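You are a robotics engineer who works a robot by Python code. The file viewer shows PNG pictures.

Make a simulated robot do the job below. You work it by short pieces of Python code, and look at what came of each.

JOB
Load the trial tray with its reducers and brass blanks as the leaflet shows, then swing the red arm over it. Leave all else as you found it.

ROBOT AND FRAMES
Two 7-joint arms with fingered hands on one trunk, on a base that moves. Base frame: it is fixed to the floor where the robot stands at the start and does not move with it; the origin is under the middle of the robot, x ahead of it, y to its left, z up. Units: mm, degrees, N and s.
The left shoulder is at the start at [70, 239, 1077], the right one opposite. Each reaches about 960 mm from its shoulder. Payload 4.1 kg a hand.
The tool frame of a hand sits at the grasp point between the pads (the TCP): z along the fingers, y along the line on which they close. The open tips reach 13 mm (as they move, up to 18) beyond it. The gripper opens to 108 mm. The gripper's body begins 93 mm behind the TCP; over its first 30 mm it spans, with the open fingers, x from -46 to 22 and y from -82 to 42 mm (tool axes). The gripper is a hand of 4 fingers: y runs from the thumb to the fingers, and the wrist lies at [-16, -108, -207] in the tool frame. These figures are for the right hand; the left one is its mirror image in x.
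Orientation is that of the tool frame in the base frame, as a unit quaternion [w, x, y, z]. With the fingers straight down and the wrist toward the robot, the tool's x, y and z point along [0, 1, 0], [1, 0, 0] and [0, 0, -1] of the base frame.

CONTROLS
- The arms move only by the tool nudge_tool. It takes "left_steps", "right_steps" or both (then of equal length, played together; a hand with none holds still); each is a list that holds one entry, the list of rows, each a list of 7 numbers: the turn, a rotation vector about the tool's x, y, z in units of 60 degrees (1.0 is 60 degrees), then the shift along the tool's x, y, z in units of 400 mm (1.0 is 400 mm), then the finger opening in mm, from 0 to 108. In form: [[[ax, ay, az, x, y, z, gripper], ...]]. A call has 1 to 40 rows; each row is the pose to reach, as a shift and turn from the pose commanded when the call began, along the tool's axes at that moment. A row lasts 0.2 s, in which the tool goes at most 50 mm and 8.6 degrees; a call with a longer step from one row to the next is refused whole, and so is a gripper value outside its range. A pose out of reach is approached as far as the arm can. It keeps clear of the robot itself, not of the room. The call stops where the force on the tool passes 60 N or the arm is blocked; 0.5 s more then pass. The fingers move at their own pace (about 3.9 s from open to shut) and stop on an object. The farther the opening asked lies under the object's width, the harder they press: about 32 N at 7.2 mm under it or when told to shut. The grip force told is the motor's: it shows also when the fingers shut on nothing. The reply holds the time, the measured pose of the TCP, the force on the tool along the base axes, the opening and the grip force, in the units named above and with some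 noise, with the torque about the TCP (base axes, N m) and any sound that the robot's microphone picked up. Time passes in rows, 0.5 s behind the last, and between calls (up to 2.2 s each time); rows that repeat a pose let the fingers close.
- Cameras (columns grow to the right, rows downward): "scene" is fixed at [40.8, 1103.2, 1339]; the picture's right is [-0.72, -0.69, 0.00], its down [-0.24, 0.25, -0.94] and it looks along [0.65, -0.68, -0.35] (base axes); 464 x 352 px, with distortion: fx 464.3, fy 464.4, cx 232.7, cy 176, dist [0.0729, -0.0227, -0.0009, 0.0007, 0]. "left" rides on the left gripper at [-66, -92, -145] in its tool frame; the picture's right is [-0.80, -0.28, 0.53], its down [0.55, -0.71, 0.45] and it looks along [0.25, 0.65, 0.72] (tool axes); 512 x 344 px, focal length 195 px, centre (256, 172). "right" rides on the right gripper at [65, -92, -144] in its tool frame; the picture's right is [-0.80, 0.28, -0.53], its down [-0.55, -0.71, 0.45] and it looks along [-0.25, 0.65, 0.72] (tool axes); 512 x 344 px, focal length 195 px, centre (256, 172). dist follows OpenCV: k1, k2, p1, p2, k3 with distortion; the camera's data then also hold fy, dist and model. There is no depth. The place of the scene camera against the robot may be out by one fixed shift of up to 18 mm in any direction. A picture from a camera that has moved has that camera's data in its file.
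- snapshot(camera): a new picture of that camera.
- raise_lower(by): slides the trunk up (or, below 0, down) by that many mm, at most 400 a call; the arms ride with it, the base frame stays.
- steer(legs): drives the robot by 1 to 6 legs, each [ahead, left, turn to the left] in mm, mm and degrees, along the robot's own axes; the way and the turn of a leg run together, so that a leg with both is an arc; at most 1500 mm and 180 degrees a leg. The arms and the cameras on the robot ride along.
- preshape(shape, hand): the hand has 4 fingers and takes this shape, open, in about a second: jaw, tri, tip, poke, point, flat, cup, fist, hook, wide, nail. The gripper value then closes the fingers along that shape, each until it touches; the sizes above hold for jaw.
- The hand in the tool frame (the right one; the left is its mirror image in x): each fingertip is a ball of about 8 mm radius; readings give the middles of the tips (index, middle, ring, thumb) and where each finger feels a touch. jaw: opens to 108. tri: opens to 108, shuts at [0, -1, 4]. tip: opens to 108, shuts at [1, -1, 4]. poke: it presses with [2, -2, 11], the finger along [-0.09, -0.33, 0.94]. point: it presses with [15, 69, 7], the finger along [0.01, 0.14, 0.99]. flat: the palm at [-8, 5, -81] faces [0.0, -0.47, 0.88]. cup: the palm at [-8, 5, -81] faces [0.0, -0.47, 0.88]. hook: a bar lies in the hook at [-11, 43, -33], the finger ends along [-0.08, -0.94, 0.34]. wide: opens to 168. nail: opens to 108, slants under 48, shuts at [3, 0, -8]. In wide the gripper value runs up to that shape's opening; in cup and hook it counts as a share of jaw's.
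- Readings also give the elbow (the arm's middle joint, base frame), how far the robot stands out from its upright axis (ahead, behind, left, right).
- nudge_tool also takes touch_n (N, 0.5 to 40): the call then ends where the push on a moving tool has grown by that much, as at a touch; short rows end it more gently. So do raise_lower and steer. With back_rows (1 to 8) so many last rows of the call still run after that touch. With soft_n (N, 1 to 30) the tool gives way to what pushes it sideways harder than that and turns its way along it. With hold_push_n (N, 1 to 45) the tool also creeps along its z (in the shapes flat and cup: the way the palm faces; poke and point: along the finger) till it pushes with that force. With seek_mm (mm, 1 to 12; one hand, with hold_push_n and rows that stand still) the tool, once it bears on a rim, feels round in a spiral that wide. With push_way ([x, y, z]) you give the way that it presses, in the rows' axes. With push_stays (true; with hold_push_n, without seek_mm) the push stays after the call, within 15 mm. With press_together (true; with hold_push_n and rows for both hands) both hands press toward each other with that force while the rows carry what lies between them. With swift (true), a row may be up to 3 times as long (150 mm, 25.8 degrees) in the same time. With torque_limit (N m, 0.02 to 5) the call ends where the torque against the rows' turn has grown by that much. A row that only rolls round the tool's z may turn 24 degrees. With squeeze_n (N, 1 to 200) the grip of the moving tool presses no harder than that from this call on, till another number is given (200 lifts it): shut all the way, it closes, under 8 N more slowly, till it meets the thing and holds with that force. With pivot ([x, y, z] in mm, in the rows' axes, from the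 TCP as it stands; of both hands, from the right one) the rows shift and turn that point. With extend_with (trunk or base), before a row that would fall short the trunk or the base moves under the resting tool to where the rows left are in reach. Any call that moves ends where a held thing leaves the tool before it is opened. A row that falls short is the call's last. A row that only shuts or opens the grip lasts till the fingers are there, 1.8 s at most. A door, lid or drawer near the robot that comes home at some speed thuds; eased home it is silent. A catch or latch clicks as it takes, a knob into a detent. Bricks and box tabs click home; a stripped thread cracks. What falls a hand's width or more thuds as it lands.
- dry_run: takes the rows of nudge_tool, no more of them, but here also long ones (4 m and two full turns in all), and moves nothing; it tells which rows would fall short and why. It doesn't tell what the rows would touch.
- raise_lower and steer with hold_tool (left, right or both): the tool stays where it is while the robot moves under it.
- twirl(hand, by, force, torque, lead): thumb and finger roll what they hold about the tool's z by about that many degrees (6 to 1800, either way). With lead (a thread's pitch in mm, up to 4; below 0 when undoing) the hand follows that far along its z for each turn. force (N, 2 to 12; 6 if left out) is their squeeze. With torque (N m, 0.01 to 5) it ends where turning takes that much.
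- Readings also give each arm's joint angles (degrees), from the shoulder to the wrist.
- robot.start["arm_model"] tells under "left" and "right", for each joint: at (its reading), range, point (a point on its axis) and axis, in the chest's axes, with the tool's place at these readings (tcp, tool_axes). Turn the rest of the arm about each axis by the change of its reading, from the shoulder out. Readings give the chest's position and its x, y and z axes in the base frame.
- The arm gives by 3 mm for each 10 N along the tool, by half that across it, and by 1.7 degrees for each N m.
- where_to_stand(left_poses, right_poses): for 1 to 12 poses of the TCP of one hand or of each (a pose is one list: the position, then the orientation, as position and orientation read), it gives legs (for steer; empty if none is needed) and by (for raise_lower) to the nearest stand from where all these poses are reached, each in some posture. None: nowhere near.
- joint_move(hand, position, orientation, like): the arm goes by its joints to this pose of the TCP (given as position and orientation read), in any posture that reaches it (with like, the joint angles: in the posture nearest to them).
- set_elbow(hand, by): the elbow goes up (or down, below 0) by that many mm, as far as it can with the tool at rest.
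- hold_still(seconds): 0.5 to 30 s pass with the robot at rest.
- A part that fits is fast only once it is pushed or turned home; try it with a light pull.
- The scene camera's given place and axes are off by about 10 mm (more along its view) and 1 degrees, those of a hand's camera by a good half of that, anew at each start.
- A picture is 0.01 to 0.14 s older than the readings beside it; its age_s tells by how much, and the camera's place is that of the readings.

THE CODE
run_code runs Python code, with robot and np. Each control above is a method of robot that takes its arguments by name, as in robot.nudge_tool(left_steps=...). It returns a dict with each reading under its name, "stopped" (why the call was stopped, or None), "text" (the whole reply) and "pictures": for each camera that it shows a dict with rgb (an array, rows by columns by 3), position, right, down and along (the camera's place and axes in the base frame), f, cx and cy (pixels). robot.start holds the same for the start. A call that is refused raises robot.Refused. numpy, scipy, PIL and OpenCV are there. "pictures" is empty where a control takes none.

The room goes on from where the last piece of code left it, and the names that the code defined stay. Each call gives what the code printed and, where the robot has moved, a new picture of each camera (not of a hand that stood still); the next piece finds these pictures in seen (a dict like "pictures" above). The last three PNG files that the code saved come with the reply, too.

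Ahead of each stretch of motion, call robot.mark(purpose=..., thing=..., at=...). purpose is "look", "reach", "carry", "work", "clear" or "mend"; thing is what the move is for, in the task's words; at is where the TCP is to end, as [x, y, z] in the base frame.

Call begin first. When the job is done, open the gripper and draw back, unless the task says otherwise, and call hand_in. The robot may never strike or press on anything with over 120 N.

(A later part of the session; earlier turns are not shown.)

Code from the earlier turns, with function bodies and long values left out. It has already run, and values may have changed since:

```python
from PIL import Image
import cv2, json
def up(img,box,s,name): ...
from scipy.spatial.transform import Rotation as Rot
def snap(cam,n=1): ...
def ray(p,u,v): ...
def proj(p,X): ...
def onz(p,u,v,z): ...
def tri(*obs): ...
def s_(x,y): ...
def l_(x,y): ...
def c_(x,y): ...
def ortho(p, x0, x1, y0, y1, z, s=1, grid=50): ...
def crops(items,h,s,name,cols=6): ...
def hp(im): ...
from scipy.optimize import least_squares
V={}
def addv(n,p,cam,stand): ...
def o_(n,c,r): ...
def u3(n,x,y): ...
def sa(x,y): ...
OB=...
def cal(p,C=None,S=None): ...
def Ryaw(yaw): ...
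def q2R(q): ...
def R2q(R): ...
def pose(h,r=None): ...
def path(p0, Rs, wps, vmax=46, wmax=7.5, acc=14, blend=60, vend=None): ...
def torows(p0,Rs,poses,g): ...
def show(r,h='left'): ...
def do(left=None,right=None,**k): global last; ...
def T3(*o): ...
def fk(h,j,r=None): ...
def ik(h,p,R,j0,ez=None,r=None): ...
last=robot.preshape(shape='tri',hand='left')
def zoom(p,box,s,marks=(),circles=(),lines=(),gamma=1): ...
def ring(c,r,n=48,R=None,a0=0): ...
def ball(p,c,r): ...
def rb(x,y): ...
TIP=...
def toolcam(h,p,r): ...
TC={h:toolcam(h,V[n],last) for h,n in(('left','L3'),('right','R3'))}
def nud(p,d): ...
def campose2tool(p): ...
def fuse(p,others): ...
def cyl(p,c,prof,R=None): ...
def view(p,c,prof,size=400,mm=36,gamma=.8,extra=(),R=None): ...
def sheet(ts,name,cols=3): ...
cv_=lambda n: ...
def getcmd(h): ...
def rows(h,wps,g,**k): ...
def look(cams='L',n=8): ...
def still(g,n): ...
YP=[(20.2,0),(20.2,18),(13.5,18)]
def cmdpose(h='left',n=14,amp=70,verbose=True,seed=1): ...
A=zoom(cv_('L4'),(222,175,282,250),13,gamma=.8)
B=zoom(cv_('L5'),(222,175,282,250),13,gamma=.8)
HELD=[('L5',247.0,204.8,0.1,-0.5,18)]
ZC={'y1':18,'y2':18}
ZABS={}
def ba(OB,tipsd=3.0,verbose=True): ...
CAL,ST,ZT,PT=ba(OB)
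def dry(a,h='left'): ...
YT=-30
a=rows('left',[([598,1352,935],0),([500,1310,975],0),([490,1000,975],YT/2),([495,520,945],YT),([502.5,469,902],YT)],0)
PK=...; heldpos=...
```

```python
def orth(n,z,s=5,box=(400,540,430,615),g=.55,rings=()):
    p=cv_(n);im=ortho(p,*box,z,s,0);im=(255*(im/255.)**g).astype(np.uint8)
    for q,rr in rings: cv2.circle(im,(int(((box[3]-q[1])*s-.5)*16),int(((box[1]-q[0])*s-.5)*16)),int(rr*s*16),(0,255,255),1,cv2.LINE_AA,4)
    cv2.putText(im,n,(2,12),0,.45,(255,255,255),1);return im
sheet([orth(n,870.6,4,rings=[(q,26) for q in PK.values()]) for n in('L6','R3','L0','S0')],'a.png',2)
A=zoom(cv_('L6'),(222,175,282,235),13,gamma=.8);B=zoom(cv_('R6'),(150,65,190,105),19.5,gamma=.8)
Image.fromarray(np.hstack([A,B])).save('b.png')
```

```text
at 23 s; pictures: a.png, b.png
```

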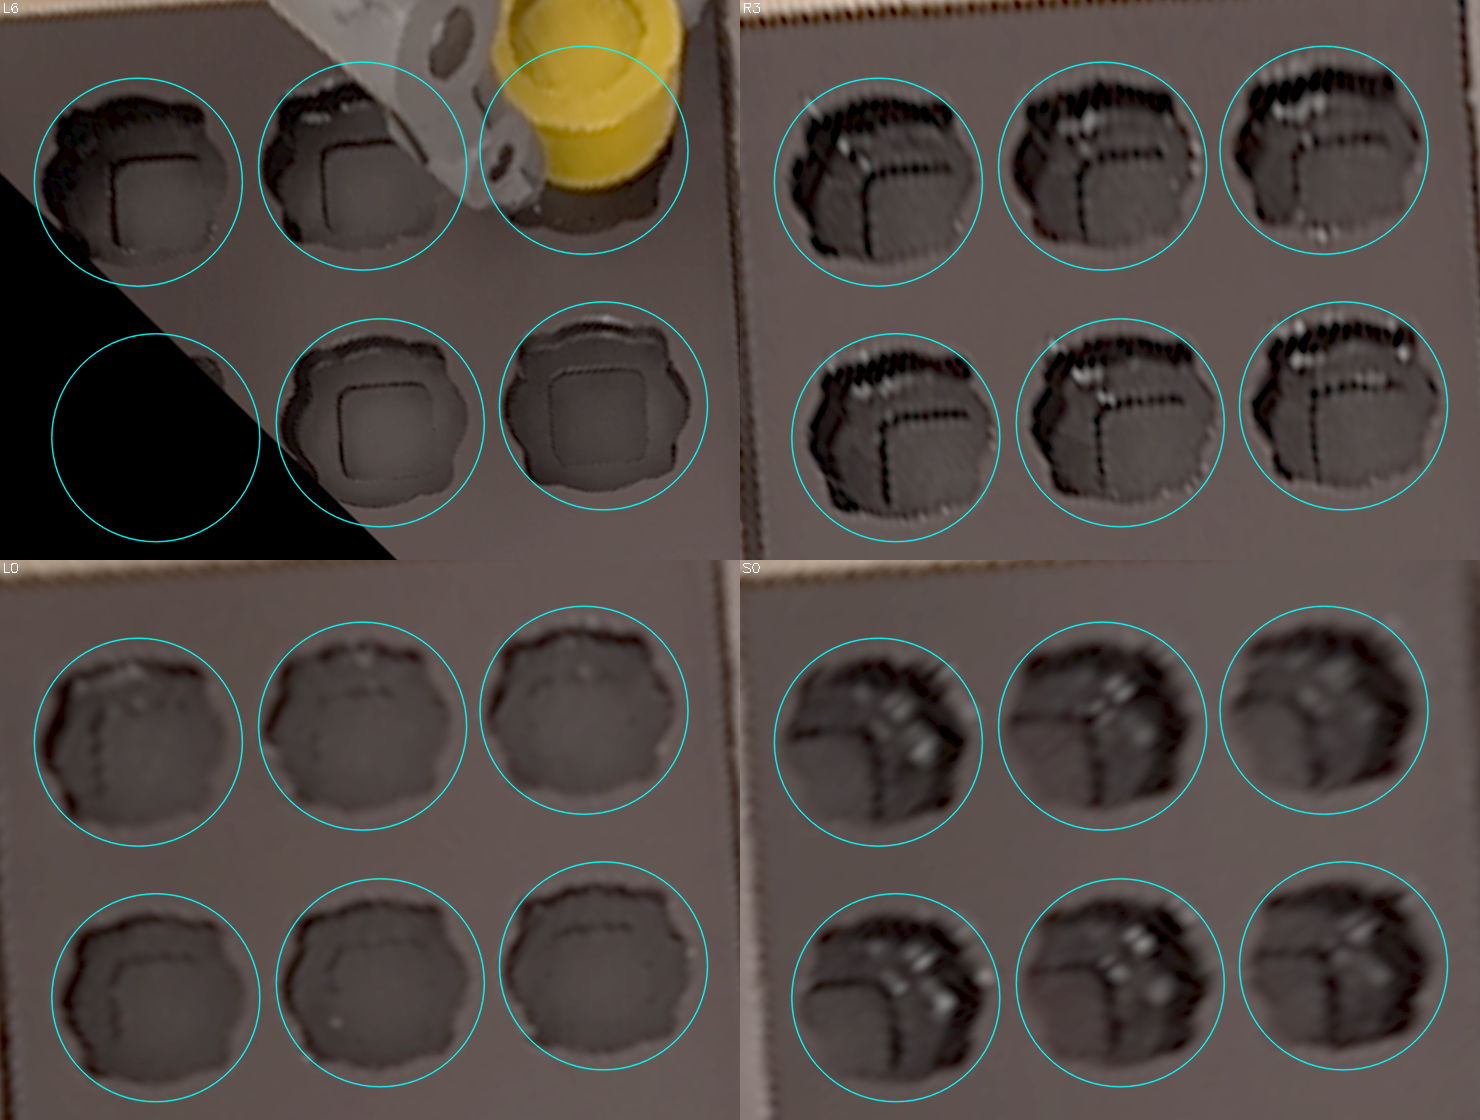

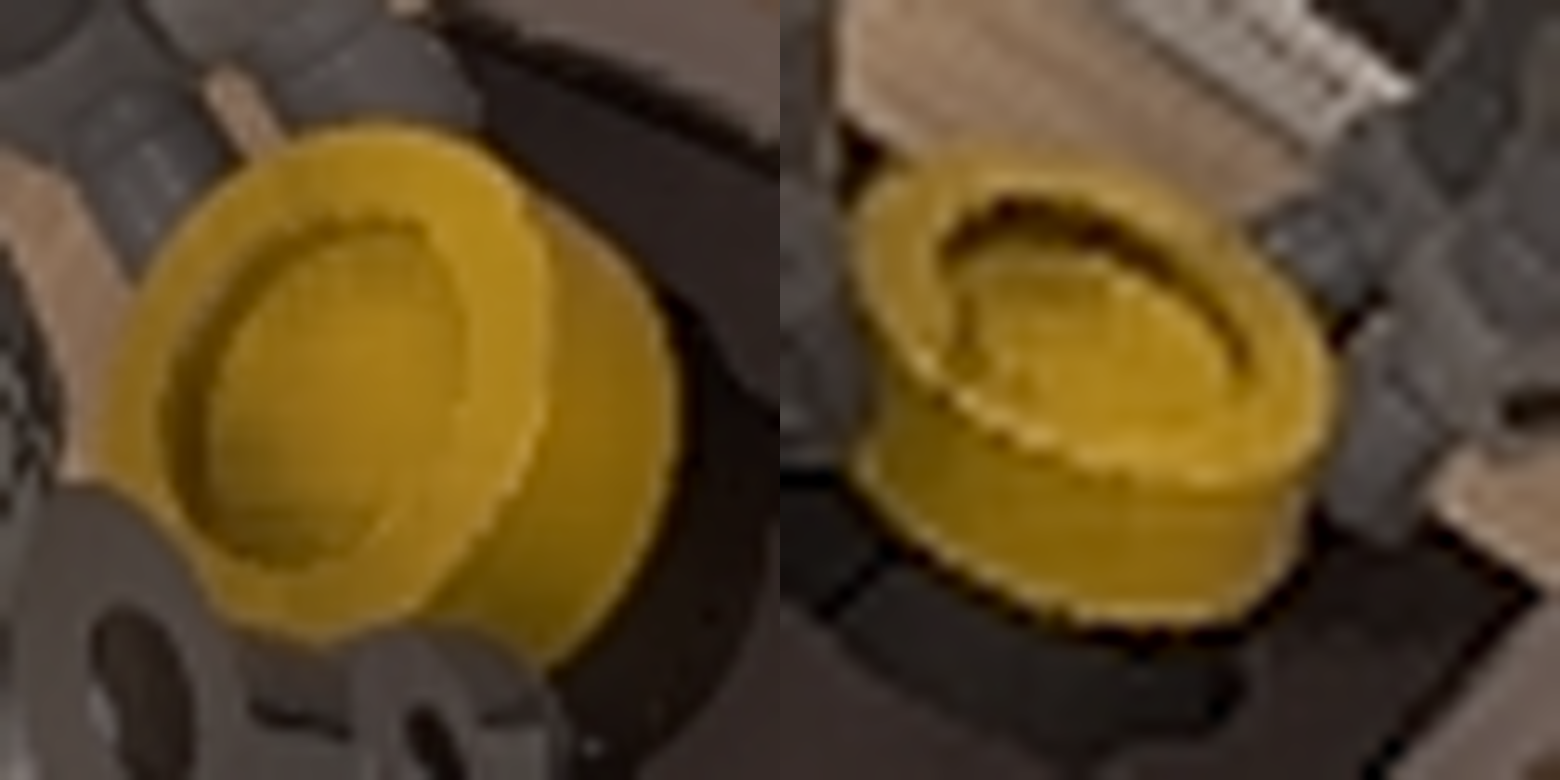

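```python
from scipy.ndimage import map_coordinates
from scipy.optimize import minimize
def samp(p,X,img=None):
    uv=proj(p,X.reshape(-1,3));g=p['rgb'].astype(float).mean(2) if img is None else img
    return map_coordinates(g,[uv[:,1],uv[:,0]],order=1,mode='nearest').reshape(X.shape[:-1])
c6=cv_('L6');c0=np.array([540-404.5/4,615-595.5/4,870.6])
TH=np.radians(np.arange(0,360,5));U=np.stack([np.cos(TH),np.sin(TH),0*TH],1);rs=np.arange(18,27,.1)
G=samp(c6,c0+U[:,None]*rs[None,:,None]);dG=G[:,6:]-G[:,:-6];rr=rs[3:-3][dG.argmax(1)]
print(rr.round(1));RP=(rr+np.roll(rr,36))/2;print(RP.round(1)[:36])
def pocketfit(n,q,mask=None):
    p=cv_(n);g=p['rgb'].astype(float).mean(2);best=None
    def sc(d):
        cc=q+[d[0],d[1],0];o=samp(p,cc+U*(RP[:,None]+.8),g);i=samp(p,cc+U*(RP[:,None]-.8),g)
        return -np.tanh((o-i)/15).sum()
    ds=[(a,b) for a in np.arange(-3,3.1,.5) for b in np.arange(-3,3.1,.5)];d=min(ds,key=sc);s=minimize(sc,d,method='Nelder-Mead',options={'initial_simplex':np.array(d)+[[0,0],[.3,0],[0,.3]]})
    return s.x,-s.fun,proj(p,q+[*s.x,0])[0]
for k in PK:
    o=[]
    for n in('S0','L0','L1','R3','L6'):
        if n=='L6' and k not in('near right','near mid','far left'):continue
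        d,s,uv=pocketfit(n,PK[k]);print(k,n,d.round(2),round(s));o.append((n,*uv))
    OB['p '+k]=o
def lb(x,y): return ('L6',130+(x+.5)/5-.5,110+(y+.5)/5-.5)
OB['screw far-left'].append(lb(888,96));OB['screw near-left'].append(lb(1305,162))
OB['held1']=[('L6',222+322.5/13-.5,175+393.5/13-.5),('R3',150+(1092.5-780)/19.5-.5,65+322.5/19.5-.5)]
CAL,ST,ZT,PT=ba(OB)
t,R=V['L6']['tool'];print('held in tool',R.inv().apply(PT['held1']-t),'rel pocket',PT['held1']-PT['p far right'])
```

```text
[20.8 20.8 20.8 21.2 21.  20.9 21.  21.6 22.7 24.  24.4 23.7 22.8 22.  21.6 21.8 22.7 23.  23.2 23.1 23.2 22.7 22.4 21.8 21.4 22.6 23.3 24.8 25.  24.7 23.4
 22.3 22.1 21.9 21.8 22.1 21.9 21.9 22.  22.  22.4 22.2 22.2 23.1 24.2 24.8 25.5 24.7 23.6 22.5 22.4 22.9 23.3 23.6 23.9 23.8 23.5 23.1 22.3 22.  22.1 23.1
 24.2 24.7 24.9 23.8 22.6 21.  21.  20.8 20.8 20.8]
[21.4 21.4 21.4 21.6 21.7 21.6 21.6 22.4 23.5 24.4 25.  24.2 23.2 22.3 22.  22.4 23.  23.3 23.6 23.5 23.4 22.9 22.4 21.9 21.8 22.9 23.8 24.8 25.  24.3 23.
 21.7 21.6 21.4 21.3 21.5]
far right S0 [0.25 0.21] 42
far right L0 [-0.24  1.09] 47
far right L1 [1.61 0.53] 38
far right R3 [ 0.29 -0.69] 49
far mid S0 [-0.37  1.48] 41
far mid L0 [-0.13  1.  ] 39
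far mid L1 [1.86 1.09] 38
far mid R3 [ 0.19 -0.27] 53
far left S0 [0.16 0.5 ] 40
far left L0 [-0.06  1.21] 37
far left L1 [2.04 0.84] 33
far left R3 [ 0.78 -0.62] 54
far left L6 [0.36 1.24] 41
near right S0 [0.1  1.05] 45
near right L0 [-0.63  1.38] 51
near right L1 [1.35 0.66] 45
near right R3 [ 0.47 -0.28] 57
near right L6 [-0.11  1.81] 65
near mid S0 [-0.19  1.27] 44
near mid L0 [-0.24  1.16] 50
near mid L1 [1.52 0.51] 42
near mid R3 [ 1.1  -0.85] 57
near mid L6 [0.23 1.49] 54
near left S0 [-0.16  0.4 ] 42
near left L0 [-0.31  0.75] 45
near left L1 [1.4  0.72] 44
near left R3 [ 1.04 -1.02] 60
L0 [-0.03 -0.09 -0.01  0.15 -0.21  0.33] rms 0.26
L1 [-0.04  0.06  0.04 -0.09  0.19 -0.26] rms 0.18
L2 [ 0.06  0.01  0.04 -0.08  0.27  0.07] rms 0.25
L3 [-0.    0.   -0.01 -0.01 -0.13 -0.16] rms 0.15
L4 [-0.   -0.01 -0.01  0.01 -0.06  0.14] rms 0.1
L6 [ 0.01  0.01 -0.06  0.03 -0.21  0.01] rms 0.23
R2 [ 0.   -0.01 -0.    0.01 -0.06 -0.07] rms 0.17
R3 [ 0.01  0.02  0.02 -0.01  0.18  0.02] rms 0.2
S0 [-0.   -0.   -0.   -0.01  0.03 -0.02] rms 0.17
screw far-left [525.5 348.2 857.9]; screw near-left [433.8 341.3 857.9]; screw near-right [440.1 250.3 858.7]; p far right [503.4 470.  870.7]; p far mid [499.5 525.9 870.5]; p far left [495.6 581.5 870.2]; p near right [439.1 465.6 870.1]; p near mid [435.2 521.2 870.1]; p near left [431.5 576.9 870. ]; leaflet br [613.  432.7 855.4]; leaflet tr [ 762.   443.5 1113.8]; knot [443.5 722.4 848.7]; leaflet bl [583.9 848.5 852.1]; leaflet tl [ 733.9  859.4 1112.1]; knot2 [ 746.2 1033.8  848.7]; knot3 [ 683.  1034.8  848.7]; knot4 [ 439.5 1052.8  848.4]; knot5 [795.2 384.9 848.7]; rscrew [ 583.7 1041.6  854.1]; knotrack [ 527.5 1028.3  848.7]; knotrack2 [ 508.6 1278.7  849.5]; y2 [ 595.8 1352.2  866.7]; col1 [ 534.5 1256.4  887.1]; col2 [ 537.4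 1216.3  885.7]; col3 [ 539.8 1176.6  884.8]; h1 [ 619.9 1220.8 1019.5]; blk [ 642.4 1278.8  927.6]; y1 [512.8 702.3 866.8]; Lg1 [512.7 779.4 864.9]; Md1 [493.2 902.9 863.4]; knot6 [ 553.2 1294.1  848.7]; rs2 [ 568.3 1276.2  852.3]; held1 [501.7 467.9 906. ]; 
cost 38.47602620869744 {'scene': array([ 0.27,  0.12, -0.07, -7.34, 14.64, -7.55]), 'left': array([-0.77,  0.57, -0.09,  3.86,  0.59, -8.89]), 'right': array([-0.03, -0.72, -0.41,  0.88,  1.59, -0.17])} [ 0.83 -0.28  0.08] 848.7501015255065 tipoff [ 0.4 -0.4  0.4] [0.26 0.18 0.17 2.61 4.39 1.79 0.11 0.09 0.08 1.38 1.22 1.93 0.15 0.19 0.1  1.73 1.46 2.14 1.12 1.02 0.09 2.53 1.1  2.14 2.41]
held in tool [-0.58966409 -1.05734248 -4.92925949] rel pocket [-1.69567716 -2.12373036 35.275822  ]
at 23 s; pictures: none, as the robot has not moved
```

```python
PK={k[2:]:PT[k] for k in PT if k.startswith('p ')}
def lower(dx,dy,zslow,zend,touch=2.5,step=1.2,g=0,h='left',R=None):
    p0,Rs=getcmd(h);tgt=np.array([p0[0]+dx,p0[1]+dy,zslow]);n=max(2,int(np.ceil((p0[2]-zslow)/4.5)))
    ps=[np.r_[p0[:2]+(tgt-p0)[:2]*min(1,(i+1)/(n-.7)),p0[2]+(zslow-p0[2])*(i+1)/n] for i in range(n)]
    ps+=[np.r_[tgt[:2],z] for z in np.arange(zslow-step,zend-.01,-step)]
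    return do(torows(p0,Rs,[(p,Rs if R is None else R) for p in ps],g),touch_n=touch)
r=lower(.5,1.7,888,879)
print(r['text'][-300:])
c,cr=look('LR')
hb=heldpos(c,15.0);print(hb)
sheet([view(p,hb,YP,700,40,.6,extra=[q+np.r_[U,U[:1]]*np.r_[RP,RP[:1]][:,None] for q in PK.values()]) for p in(c,cr)]+[view(p,hb,[],700,40,.6) for p in(c,cr)],'a.png',2)
```

```text
t 24.7 stop stopped in row 8 (left hand): the force on the tool changed by as much as was asked; the commanded pose now lies on the row's line, as far along as the tool got | p [504.  471.3 886.2] yaw -30.0 z [-0.004 -0.005 -1.   ] | F [0.0, 0.4, 0.6] gap 34.4 grip 8.0
   tips [[-8.8, 24.4, 4.0], [9.1, 23.5, 4.3], [27.2, -4.1, -70.7], [1.7, -27.1, 3.3]] j [66.9, -0.4, -74.4, 88.7, 28.6, -79.9, 70.6] elb [384.6, 879.2, 1048.8] chest z 1205.1
    left_touch : [[-7.8, 18.4, 3.5], [8.3, 18.4, 5.3], None, [0.9, -22.5, 2.7]]
    left joints allow a turn about the tool's z of : [110.0, -40.0]
    stopped in row 8 (left hand) : the force on the tool changed by as much as was asked; the commanded pose now lies on the row's line, as far along as the tool got
, 313.0, 635.0]
chest position: [-36.3, 742.0, 1205.1]
chest axes: [[1.0, -0.0043, -0.0025], [0.0043, 1.0, 0.0027], [0.0025, -0.0027, 1.0]]
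stopped in row 8 (left hand): the force on the tool changed by as much as was asked; the commanded pose now lies on the row's line, as far along as the tool got
cmd left 30 [502.85 470.66 885.27] yaw -30.01 [-0.0006  0.0019 -1.    ] res 0.21
L7 cam-derived [502.8 469.6 885.4] fused [503.2 470.5 885.6]
cmd right 15 [ 299.81  268.2  1029.62] yaw -0.18 [ 0.0012 -0.0025 -1.    ] res 0.19
R7 cam-derived [ 300.7  267.8 1029.6] fused [ 300.2  267.5 1029.7]
[502.80926002 470.80198478 870.63043636]
at 25 s; pictures: scene, left, a.png
```

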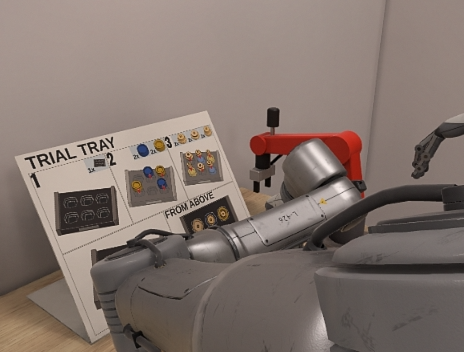

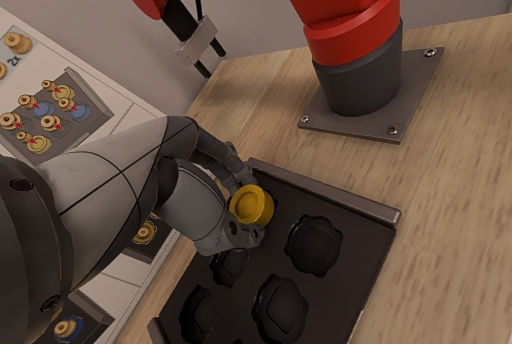

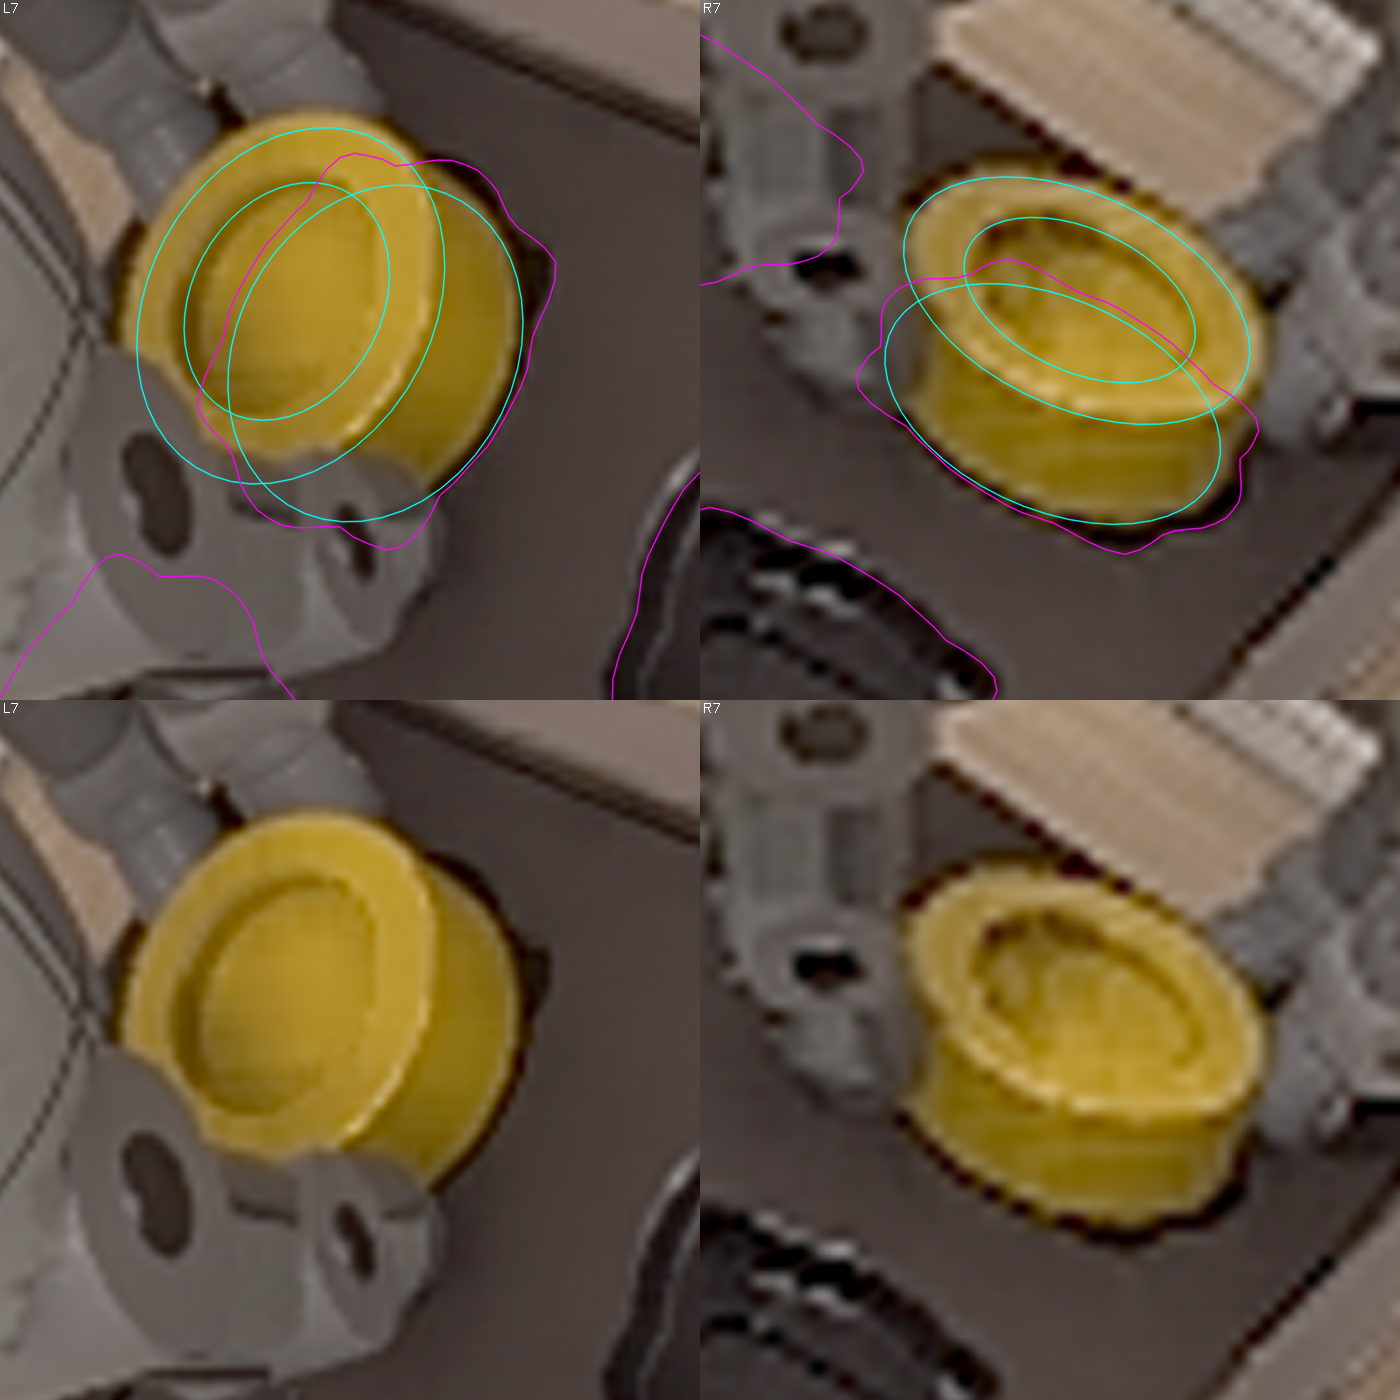

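```python
def ball3(p,c,r):
    d=c-p['position'];d/=np.linalg.norm(d);return ring(c,r,R=Rot.align_vectors([d],[[0,0,1]])[0])
def RV(n):
    q=cv_('R3');q['rgb']=V[n]['rgb'];q['name']=n;return q
ts=[]
for i in('6','7'):
    t,R=V['L'+i]['tool'];tp=R.apply(V['L'+i]['r']['left_fingertips'])+t;p=RV('R'+i);hb=t+R.apply([.1,-.5,15])
    ts+=[view(p,hb,YP,750,55,.6,extra=[ball3(p,x,6.3) for x in tp[[0,1,3]]]),view(p,hb,[],750,55,.6)]
sheet(ts,'a.png',2);print(last['left_moment'])
```

```text
[-0.02, -0.02, 0.01]
at 25 s; pictures: a.png
```

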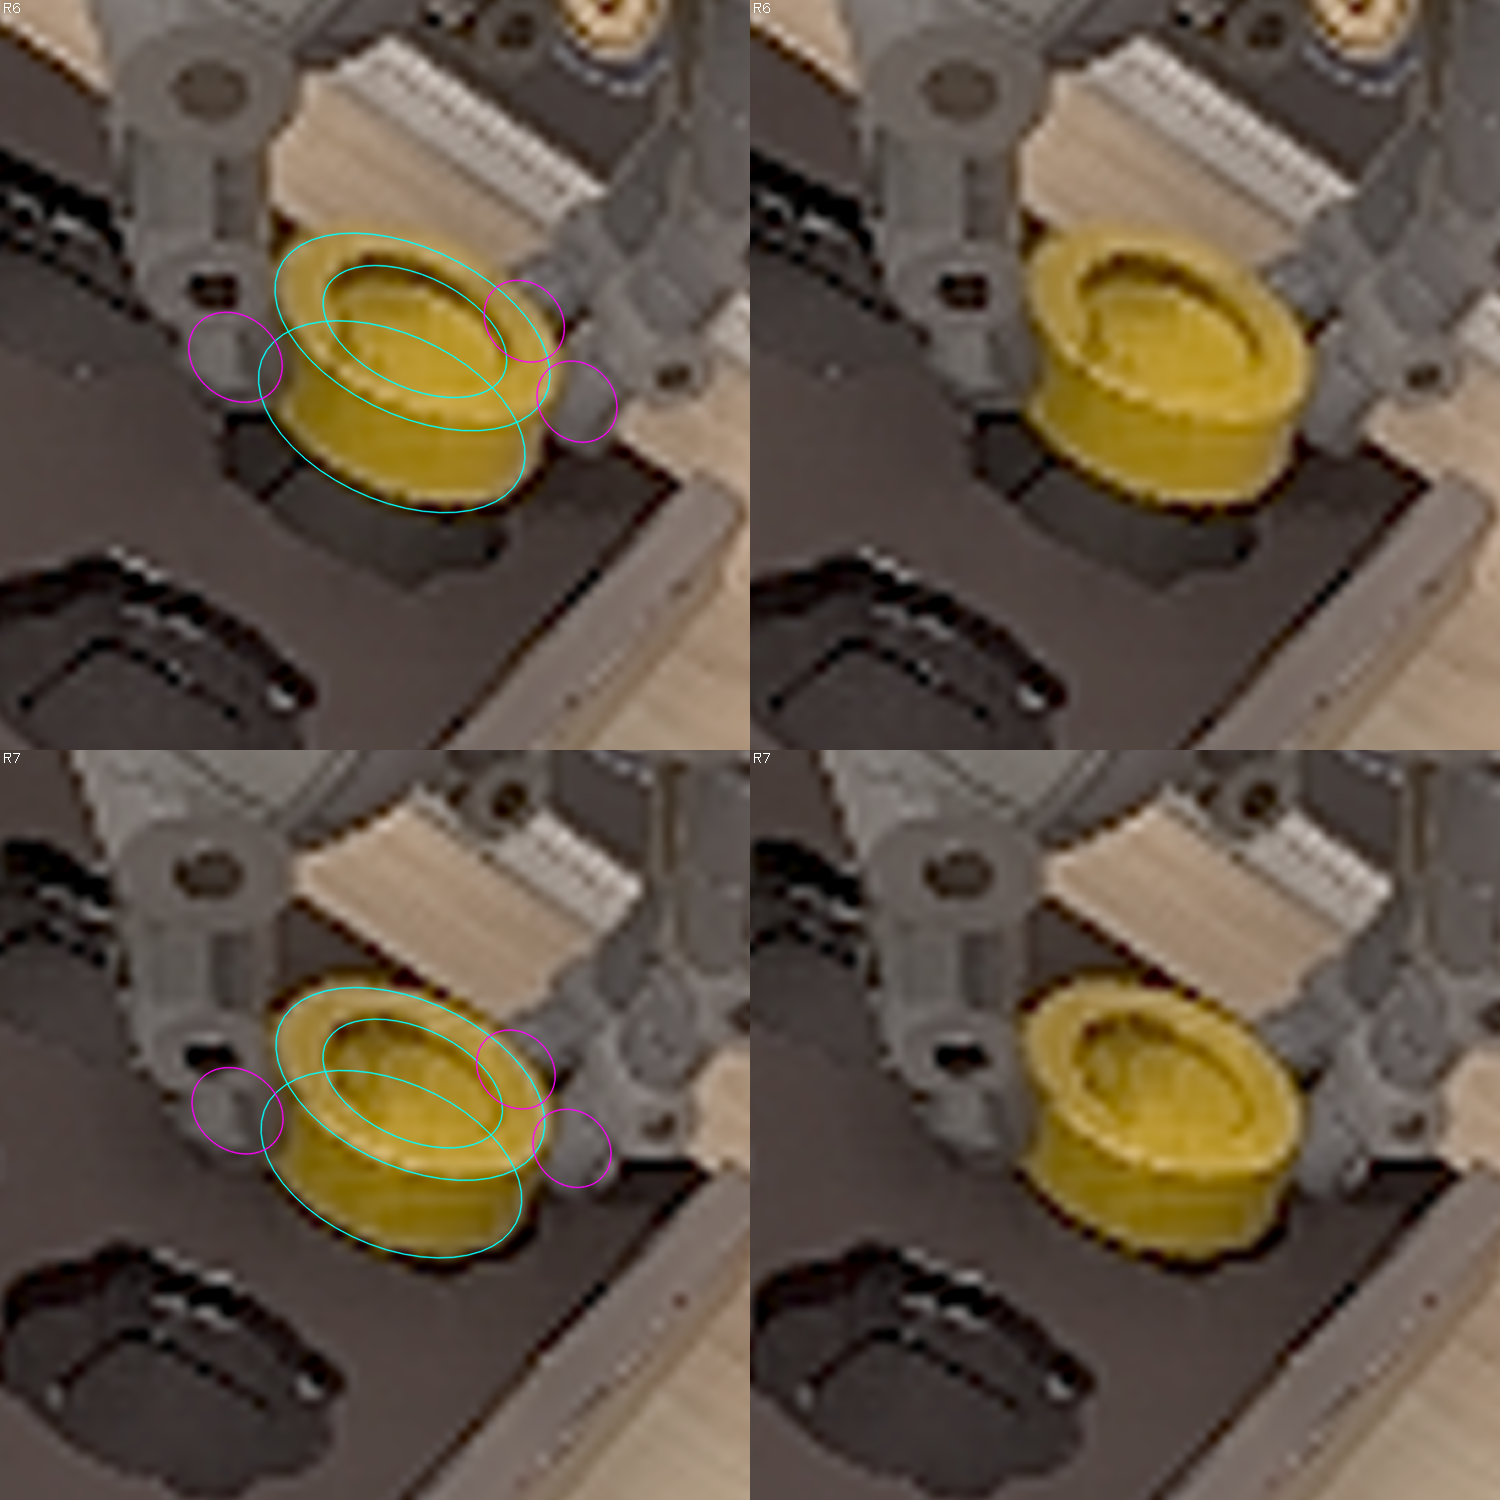

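```python
robot.mark(purpose="clear",thing="yellow reducer",at=[503,470,930])
r=do(still(50,1))
c,cr=look('LR');cr=RV(cr['name'])
OUT=lambda q:q+np.r_[U,U[:1]]*np.r_[RP,RP[:1]][:,None]
q=PK['far right']
sheet([view(p,q-[0,0,10],YP,700,40,.6,extra=[OUT(q)]) for p in(c,cr)]+[view(p,q-[0,0,10],[],700,40,.6) for p in(c,cr)],'a.png',2)
```

```text
t 26.4 stop None | p [503.9 471.5 886.2] yaw -30.0 z [-0.004 -0.005 -1.   ] | F [0.3, -1.1, 2.1] gap 51.6 grip 7.5
   tips [[-10.1, 31.8, 3.9], [9.0, 36.3, 4.0], [26.6, -7.1, -58.9], [3.5, -33.4, 2.9]] j [66.9, -0.4, -74.4, 88.7, 28.6, -79.9, 70.6] elb [382.1, 877.8, 1046.6] chest z 1205.1
    left_mean force : [-0.1, 0.17, 0.58]
    left_touch : [None, None, None, [-0.6, -36.3, 12.6]]
    right_mean force : [0.04, 0.2, 0.2]
    left joints allow a turn about the tool's z of : [110.0, -40.0]
cmd left 30 [503.32 470.52 885.25] yaw -29.96 [-0.0003  0.0018 -1.    ] res 0.18
L8 cam-derived [502.7 469.7 885.5] fused [503.3 470.6 885.7]
cmd right 15 [ 299.81  268.2  1029.62] yaw -0.18 [ 0.0012 -0.0025 -1.    ] res 0.19
R8 cam-derived [ 300.6  267.9 1029.8] fused [ 300.2  267.5 1029.8]
at 26 s; pictures: scene, left, a.png
```

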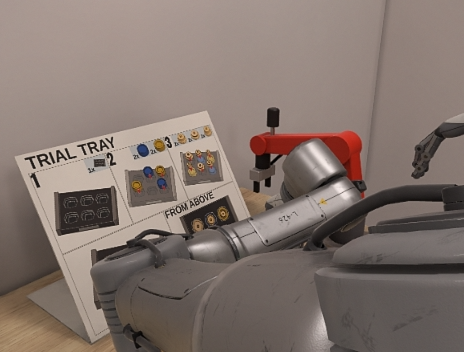

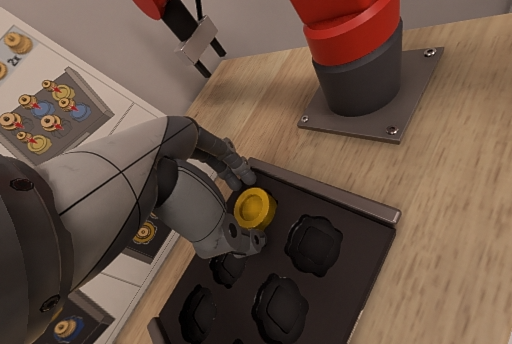

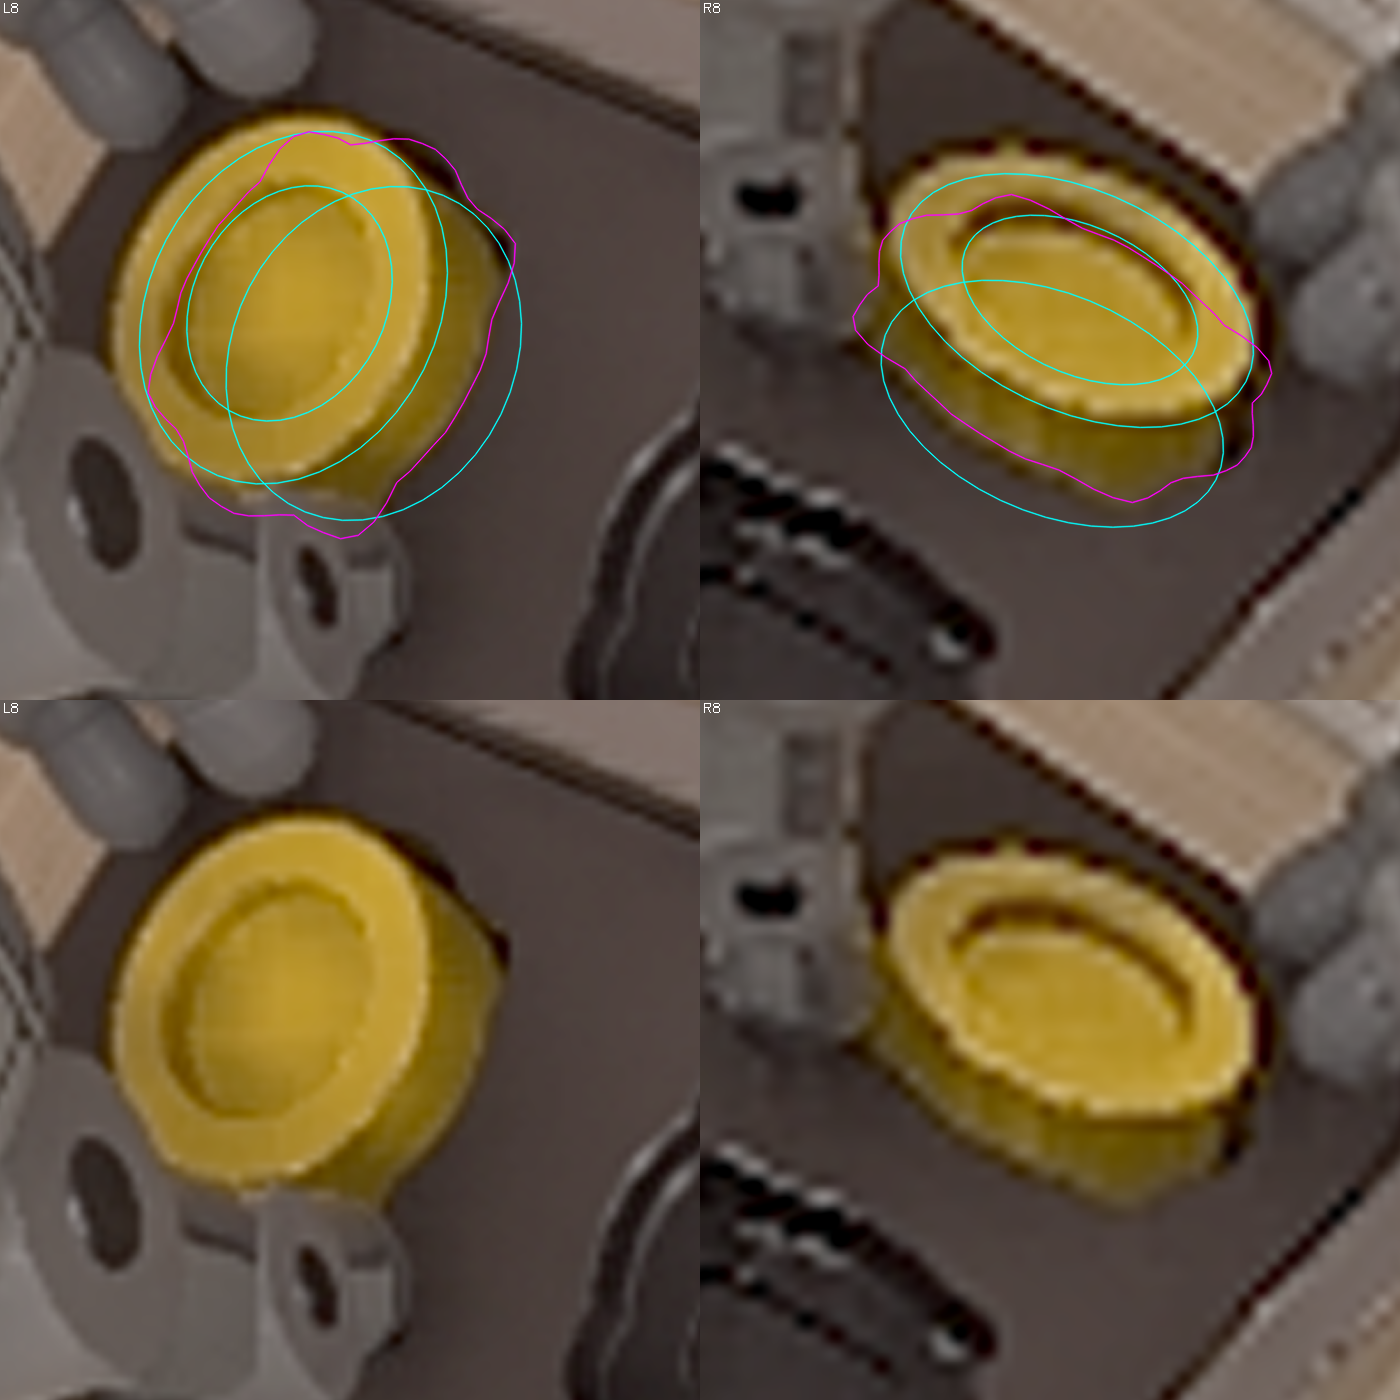

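```python
ZABS['p far right']=873.0
for k in('near right','near mid','far left'):
    d,s,uv=pocketfit('L7',PK[k]);print(k,d.round(2),round(s));OB['p '+k].append(('L7',*uv))
CAL,ST,ZT,PT=ba(OB);PK={k[2:]:PT[k] for k in PT if k.startswith('p ')}
y1=PT['y1'];print(y1)
robot.mark(purpose="reach",thing="second yellow reducer",at=[float(y1[0]),float(y1[1]),868])
p0,_=getcmd('left')
a=rows('left',[([p0[0],p0[1],935],YT),([y1[0],y1[1],935],YT),([y1[0],y1[1],895],YT)],58,blend=35)
for x in a[:2]: x[6]=50.
if dry(a):
    r=do(a);c,cr,cs=look('LRS');cr=RV(cr['name'])
    q=PK['far right']-[0,0,8]
    sheet([view(p,y1-[0,0,18],YP,500,36,.7) for p in(c,cr,cs)]+[view(p,q,YP,500,36,.6,extra=[OUT(PK['far right'])]) for p in(c,cr,cs)],'a.png')
```

```text
near right [0.38 0.06] 65
near mid [0.42 0.52] 50
far left [1.2  0.82] 42
L0 [-0.03 -0.09 -0.01  0.15 -0.2   0.37] rms 0.25
L1 [-0.03  0.06  0.04 -0.1   0.2  -0.24] rms 0.18
L2 [ 0.07  0.02  0.04 -0.11  0.27  0.06] rms 0.25
L3 [-0.    0.   -0.01 -0.   -0.13 -0.16] rms 0.15
L4 [-0.   -0.01 -0.01  0.04 -0.08  0.14] rms 0.1
L6 [ 0.02 -0.01 -0.07  0.1  -0.15  0.19] rms 0.24
L7 [-0.02  0.02  0.01 -0.1  -0.06 -0.25] rms 0.12
R2 [-0.    0.   -0.   -0.01 -0.07 -0.05] rms 0.17
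R3 [0.02 0.01 0.02 0.04 0.21 0.05] rms 0.21
S0 [-0.   -0.   -0.   -0.01  0.03 -0.02] rms 0.17
screw far-left [525.6 348.3 860. ]; screw near-left [433.9 341.5 859.8]; screw near-right [440.2 250.5 860.7]; p far right [503.4 470.1 872.9]; p far mid [499.6 525.9 872.4]; p far left [495.7 581.5 872.2]; p near right [439.1 465.6 872.1]; p near mid [435.3 521.2 872.1]; p near left [431.6 577.  872. ]; leaflet br [613.1 432.8 857.4]; leaflet tr [ 761.9  443.7 1115.8]; knot [443.6 722.3 850.5]; leaflet bl [584.1 848.4 854. ]; leaflet tl [ 734.   859.5 1113.9]; knot2 [ 746.4 1033.8  850.4]; knot3 [ 683.1 1034.7  850.4]; knot4 [ 439.6 1052.7  850.1]; knot5 [795.5 385.  850.5]; rscrew [ 583.8 1041.6  855.8]; knotrack [ 527.6 1028.2  850.4]; knotrack2 [ 508.7 1278.6  851.2]; y2 [ 595.8 1352.2  868.5]; col1 [ 534.6 1256.4  888.7]; col2 [ 537.5 1216.2  887.3]; col3 [ 539.9 1176.5  886.5]; h1 [ 619.9 1220.8 1021.2]; blk [ 642.5 1278.8  929.3]; y1 [513.  702.2 868.6]; Lg1 [512.9 779.3 866.7]; Md1 [493.3 902.8 865.2]; knot6 [ 553.2 1294.1  850.5]; rs2 [ 568.4 1276.2  854. ]; held1 [501.7 467.9 908. ]; 
cost 39.64923719308148 {'scene': array([ 0.29,  0.12, -0.08, -7.45, 13.13, -8.08]), 'left': array([ -0.75,   0.56,  -0.11,   3.  ,  -0.13, -10.08]), 'right': array([ 0.  , -0.7 , -0.4 ,  1.7 ,  0.9 , -1.43])} [ 0.76 -0.11  0.07] 850.4961571517362 tipoff [ 0.6  0.2 -0.6] [0.26 0.18 0.17 2.6  3.96 1.57 0.11 0.09 0.08 0.76 0.75 0.98 0.15 0.19 0.1  1.38 1.16 1.34 1.1  0.98 0.09 1.2  1.04 1.98 2.05]
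[512.99475564 702.21732807 868.55216989]
10 every row is in reach
t 28.8 stop None | p [513.6 701.7 893.9] yaw -30.0 z [-0.001 -0.005 -1.   ] | F [-0.1, 0.7, 0.1] gap 56.9 grip 0.1
   tips [[-9.7, 35.8, 4.1], [8.3, 36.7, 4.0], [26.4, -7.1, -59.1], [3.5, -36.8, 3.8]] j [54.4, 30.7, -68.1, 120.7, 29.3, -81.9, 63.9] elb [365.5, 1103.6, 1028.8] chest z 1204.0
    left joints allow a turn about the tool's z of : [230.0, -100.0]
cmd left 30 [513.21 702.61 894.82] yaw -30.07 [ 0.0001 -0.0023 -1.    ] res 0.19
L9 cam-derived [513.1 702.5 894.4] fused [513.3 702.3 894.4]
cmd right 15 [ 299.81  268.2  1029.62] yaw -0.18 [ 0.0012 -0.0025 -1.    ] res 0.19
R9 cam-derived [ 300.8  268.1 1029.9] fused [ 300.3  267.6 1029.8]
at 29 s; pictures: scene, left, a.png
```

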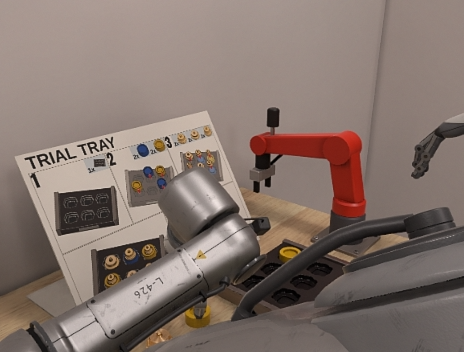

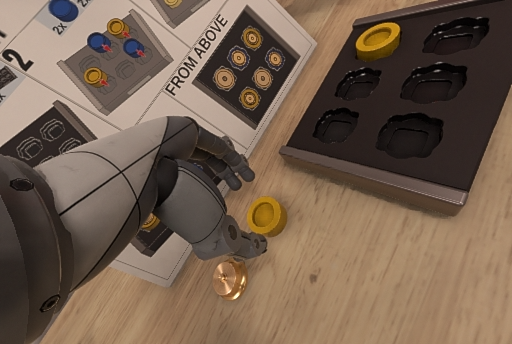

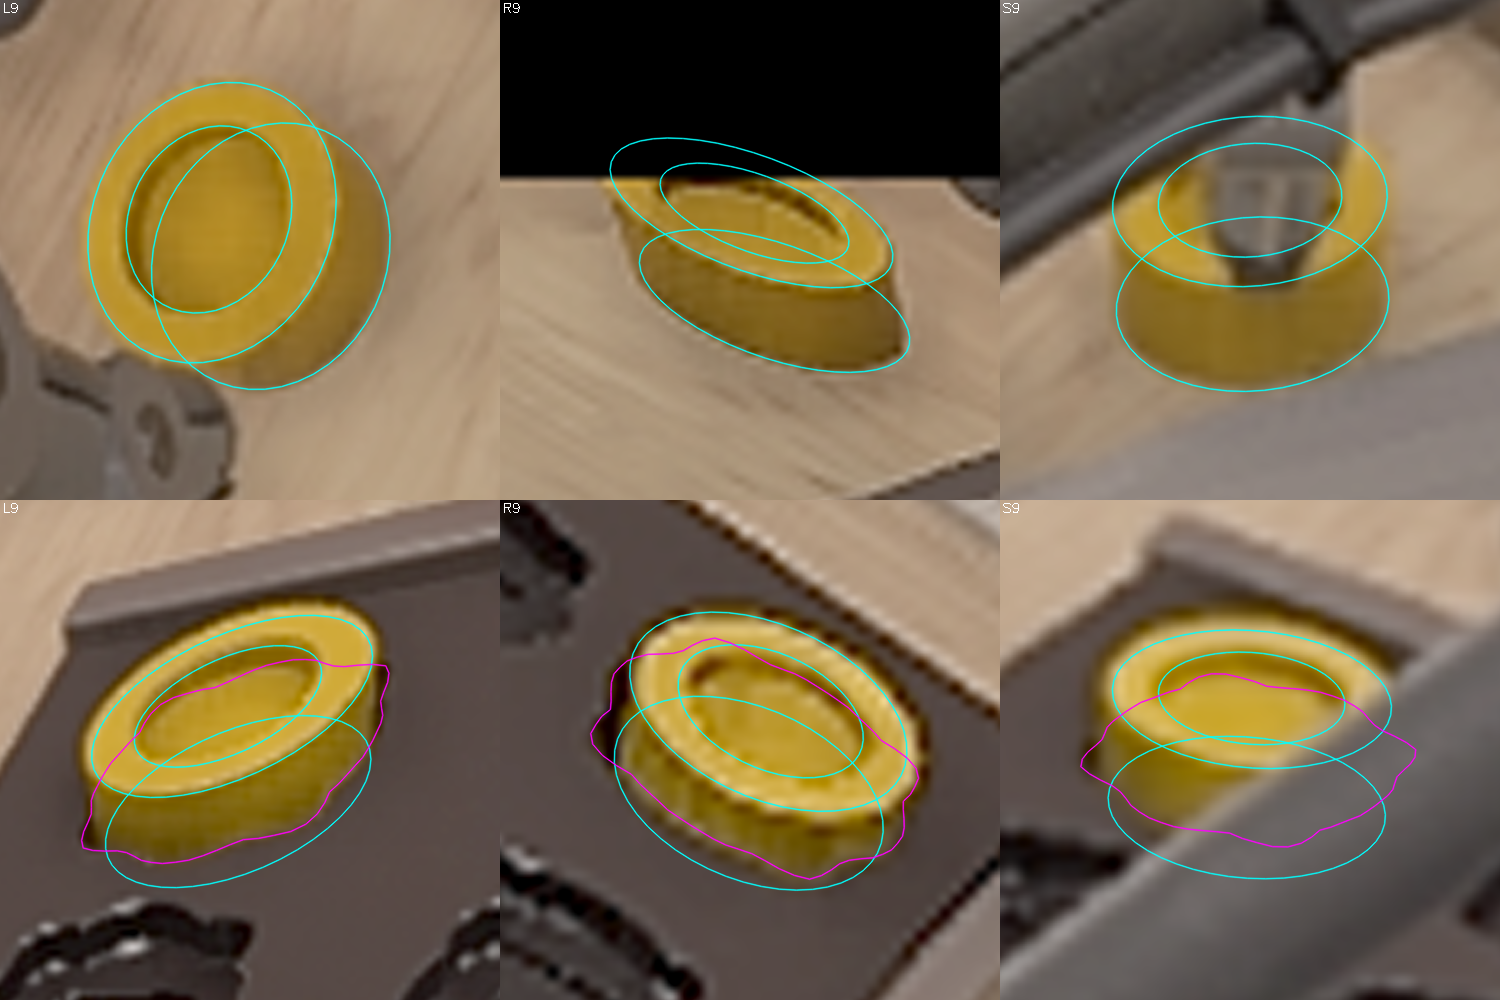

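```python
def rect(p,s=3):
    o=PT['leaflet tl'];a=PT['leaflet tr']-o;b=PT['leaflet bl']-o;W=int(np.linalg.norm(a)*s);H=int(np.linalg.norm(b)*s)
    u,v=np.meshgrid(np.linspace(0,1,W),np.linspace(0,1,H));P=o+u[...,None]*a+v[...,None]*b
    uv=proj(p,P.reshape(-1,3)).astype(np.float32).reshape(H,W,2);return cv2.remap(p['rgb'],uv[...,0],uv[...,1],cv2.INTER_CUBIC)
Image.fromarray((255*(rect(c,3.5)/255.)**.75).astype(np.uint8)).save('a.png')
q=PK['near left']
sq=lambda q,d,h=12:ring(q-[0,0,d],h*2**.5,4,a0=49)
sheet([view(p,PK[k]-[0,0,10],[],700,30,.45,extra=[OUT(PK[k]),sq(PK[k],8)]) for p in(c,cv_('R3')) for k in('near left','near mid')],'b.png',2)
```

```text
at 29 s; pictures: a.png, b.png
```

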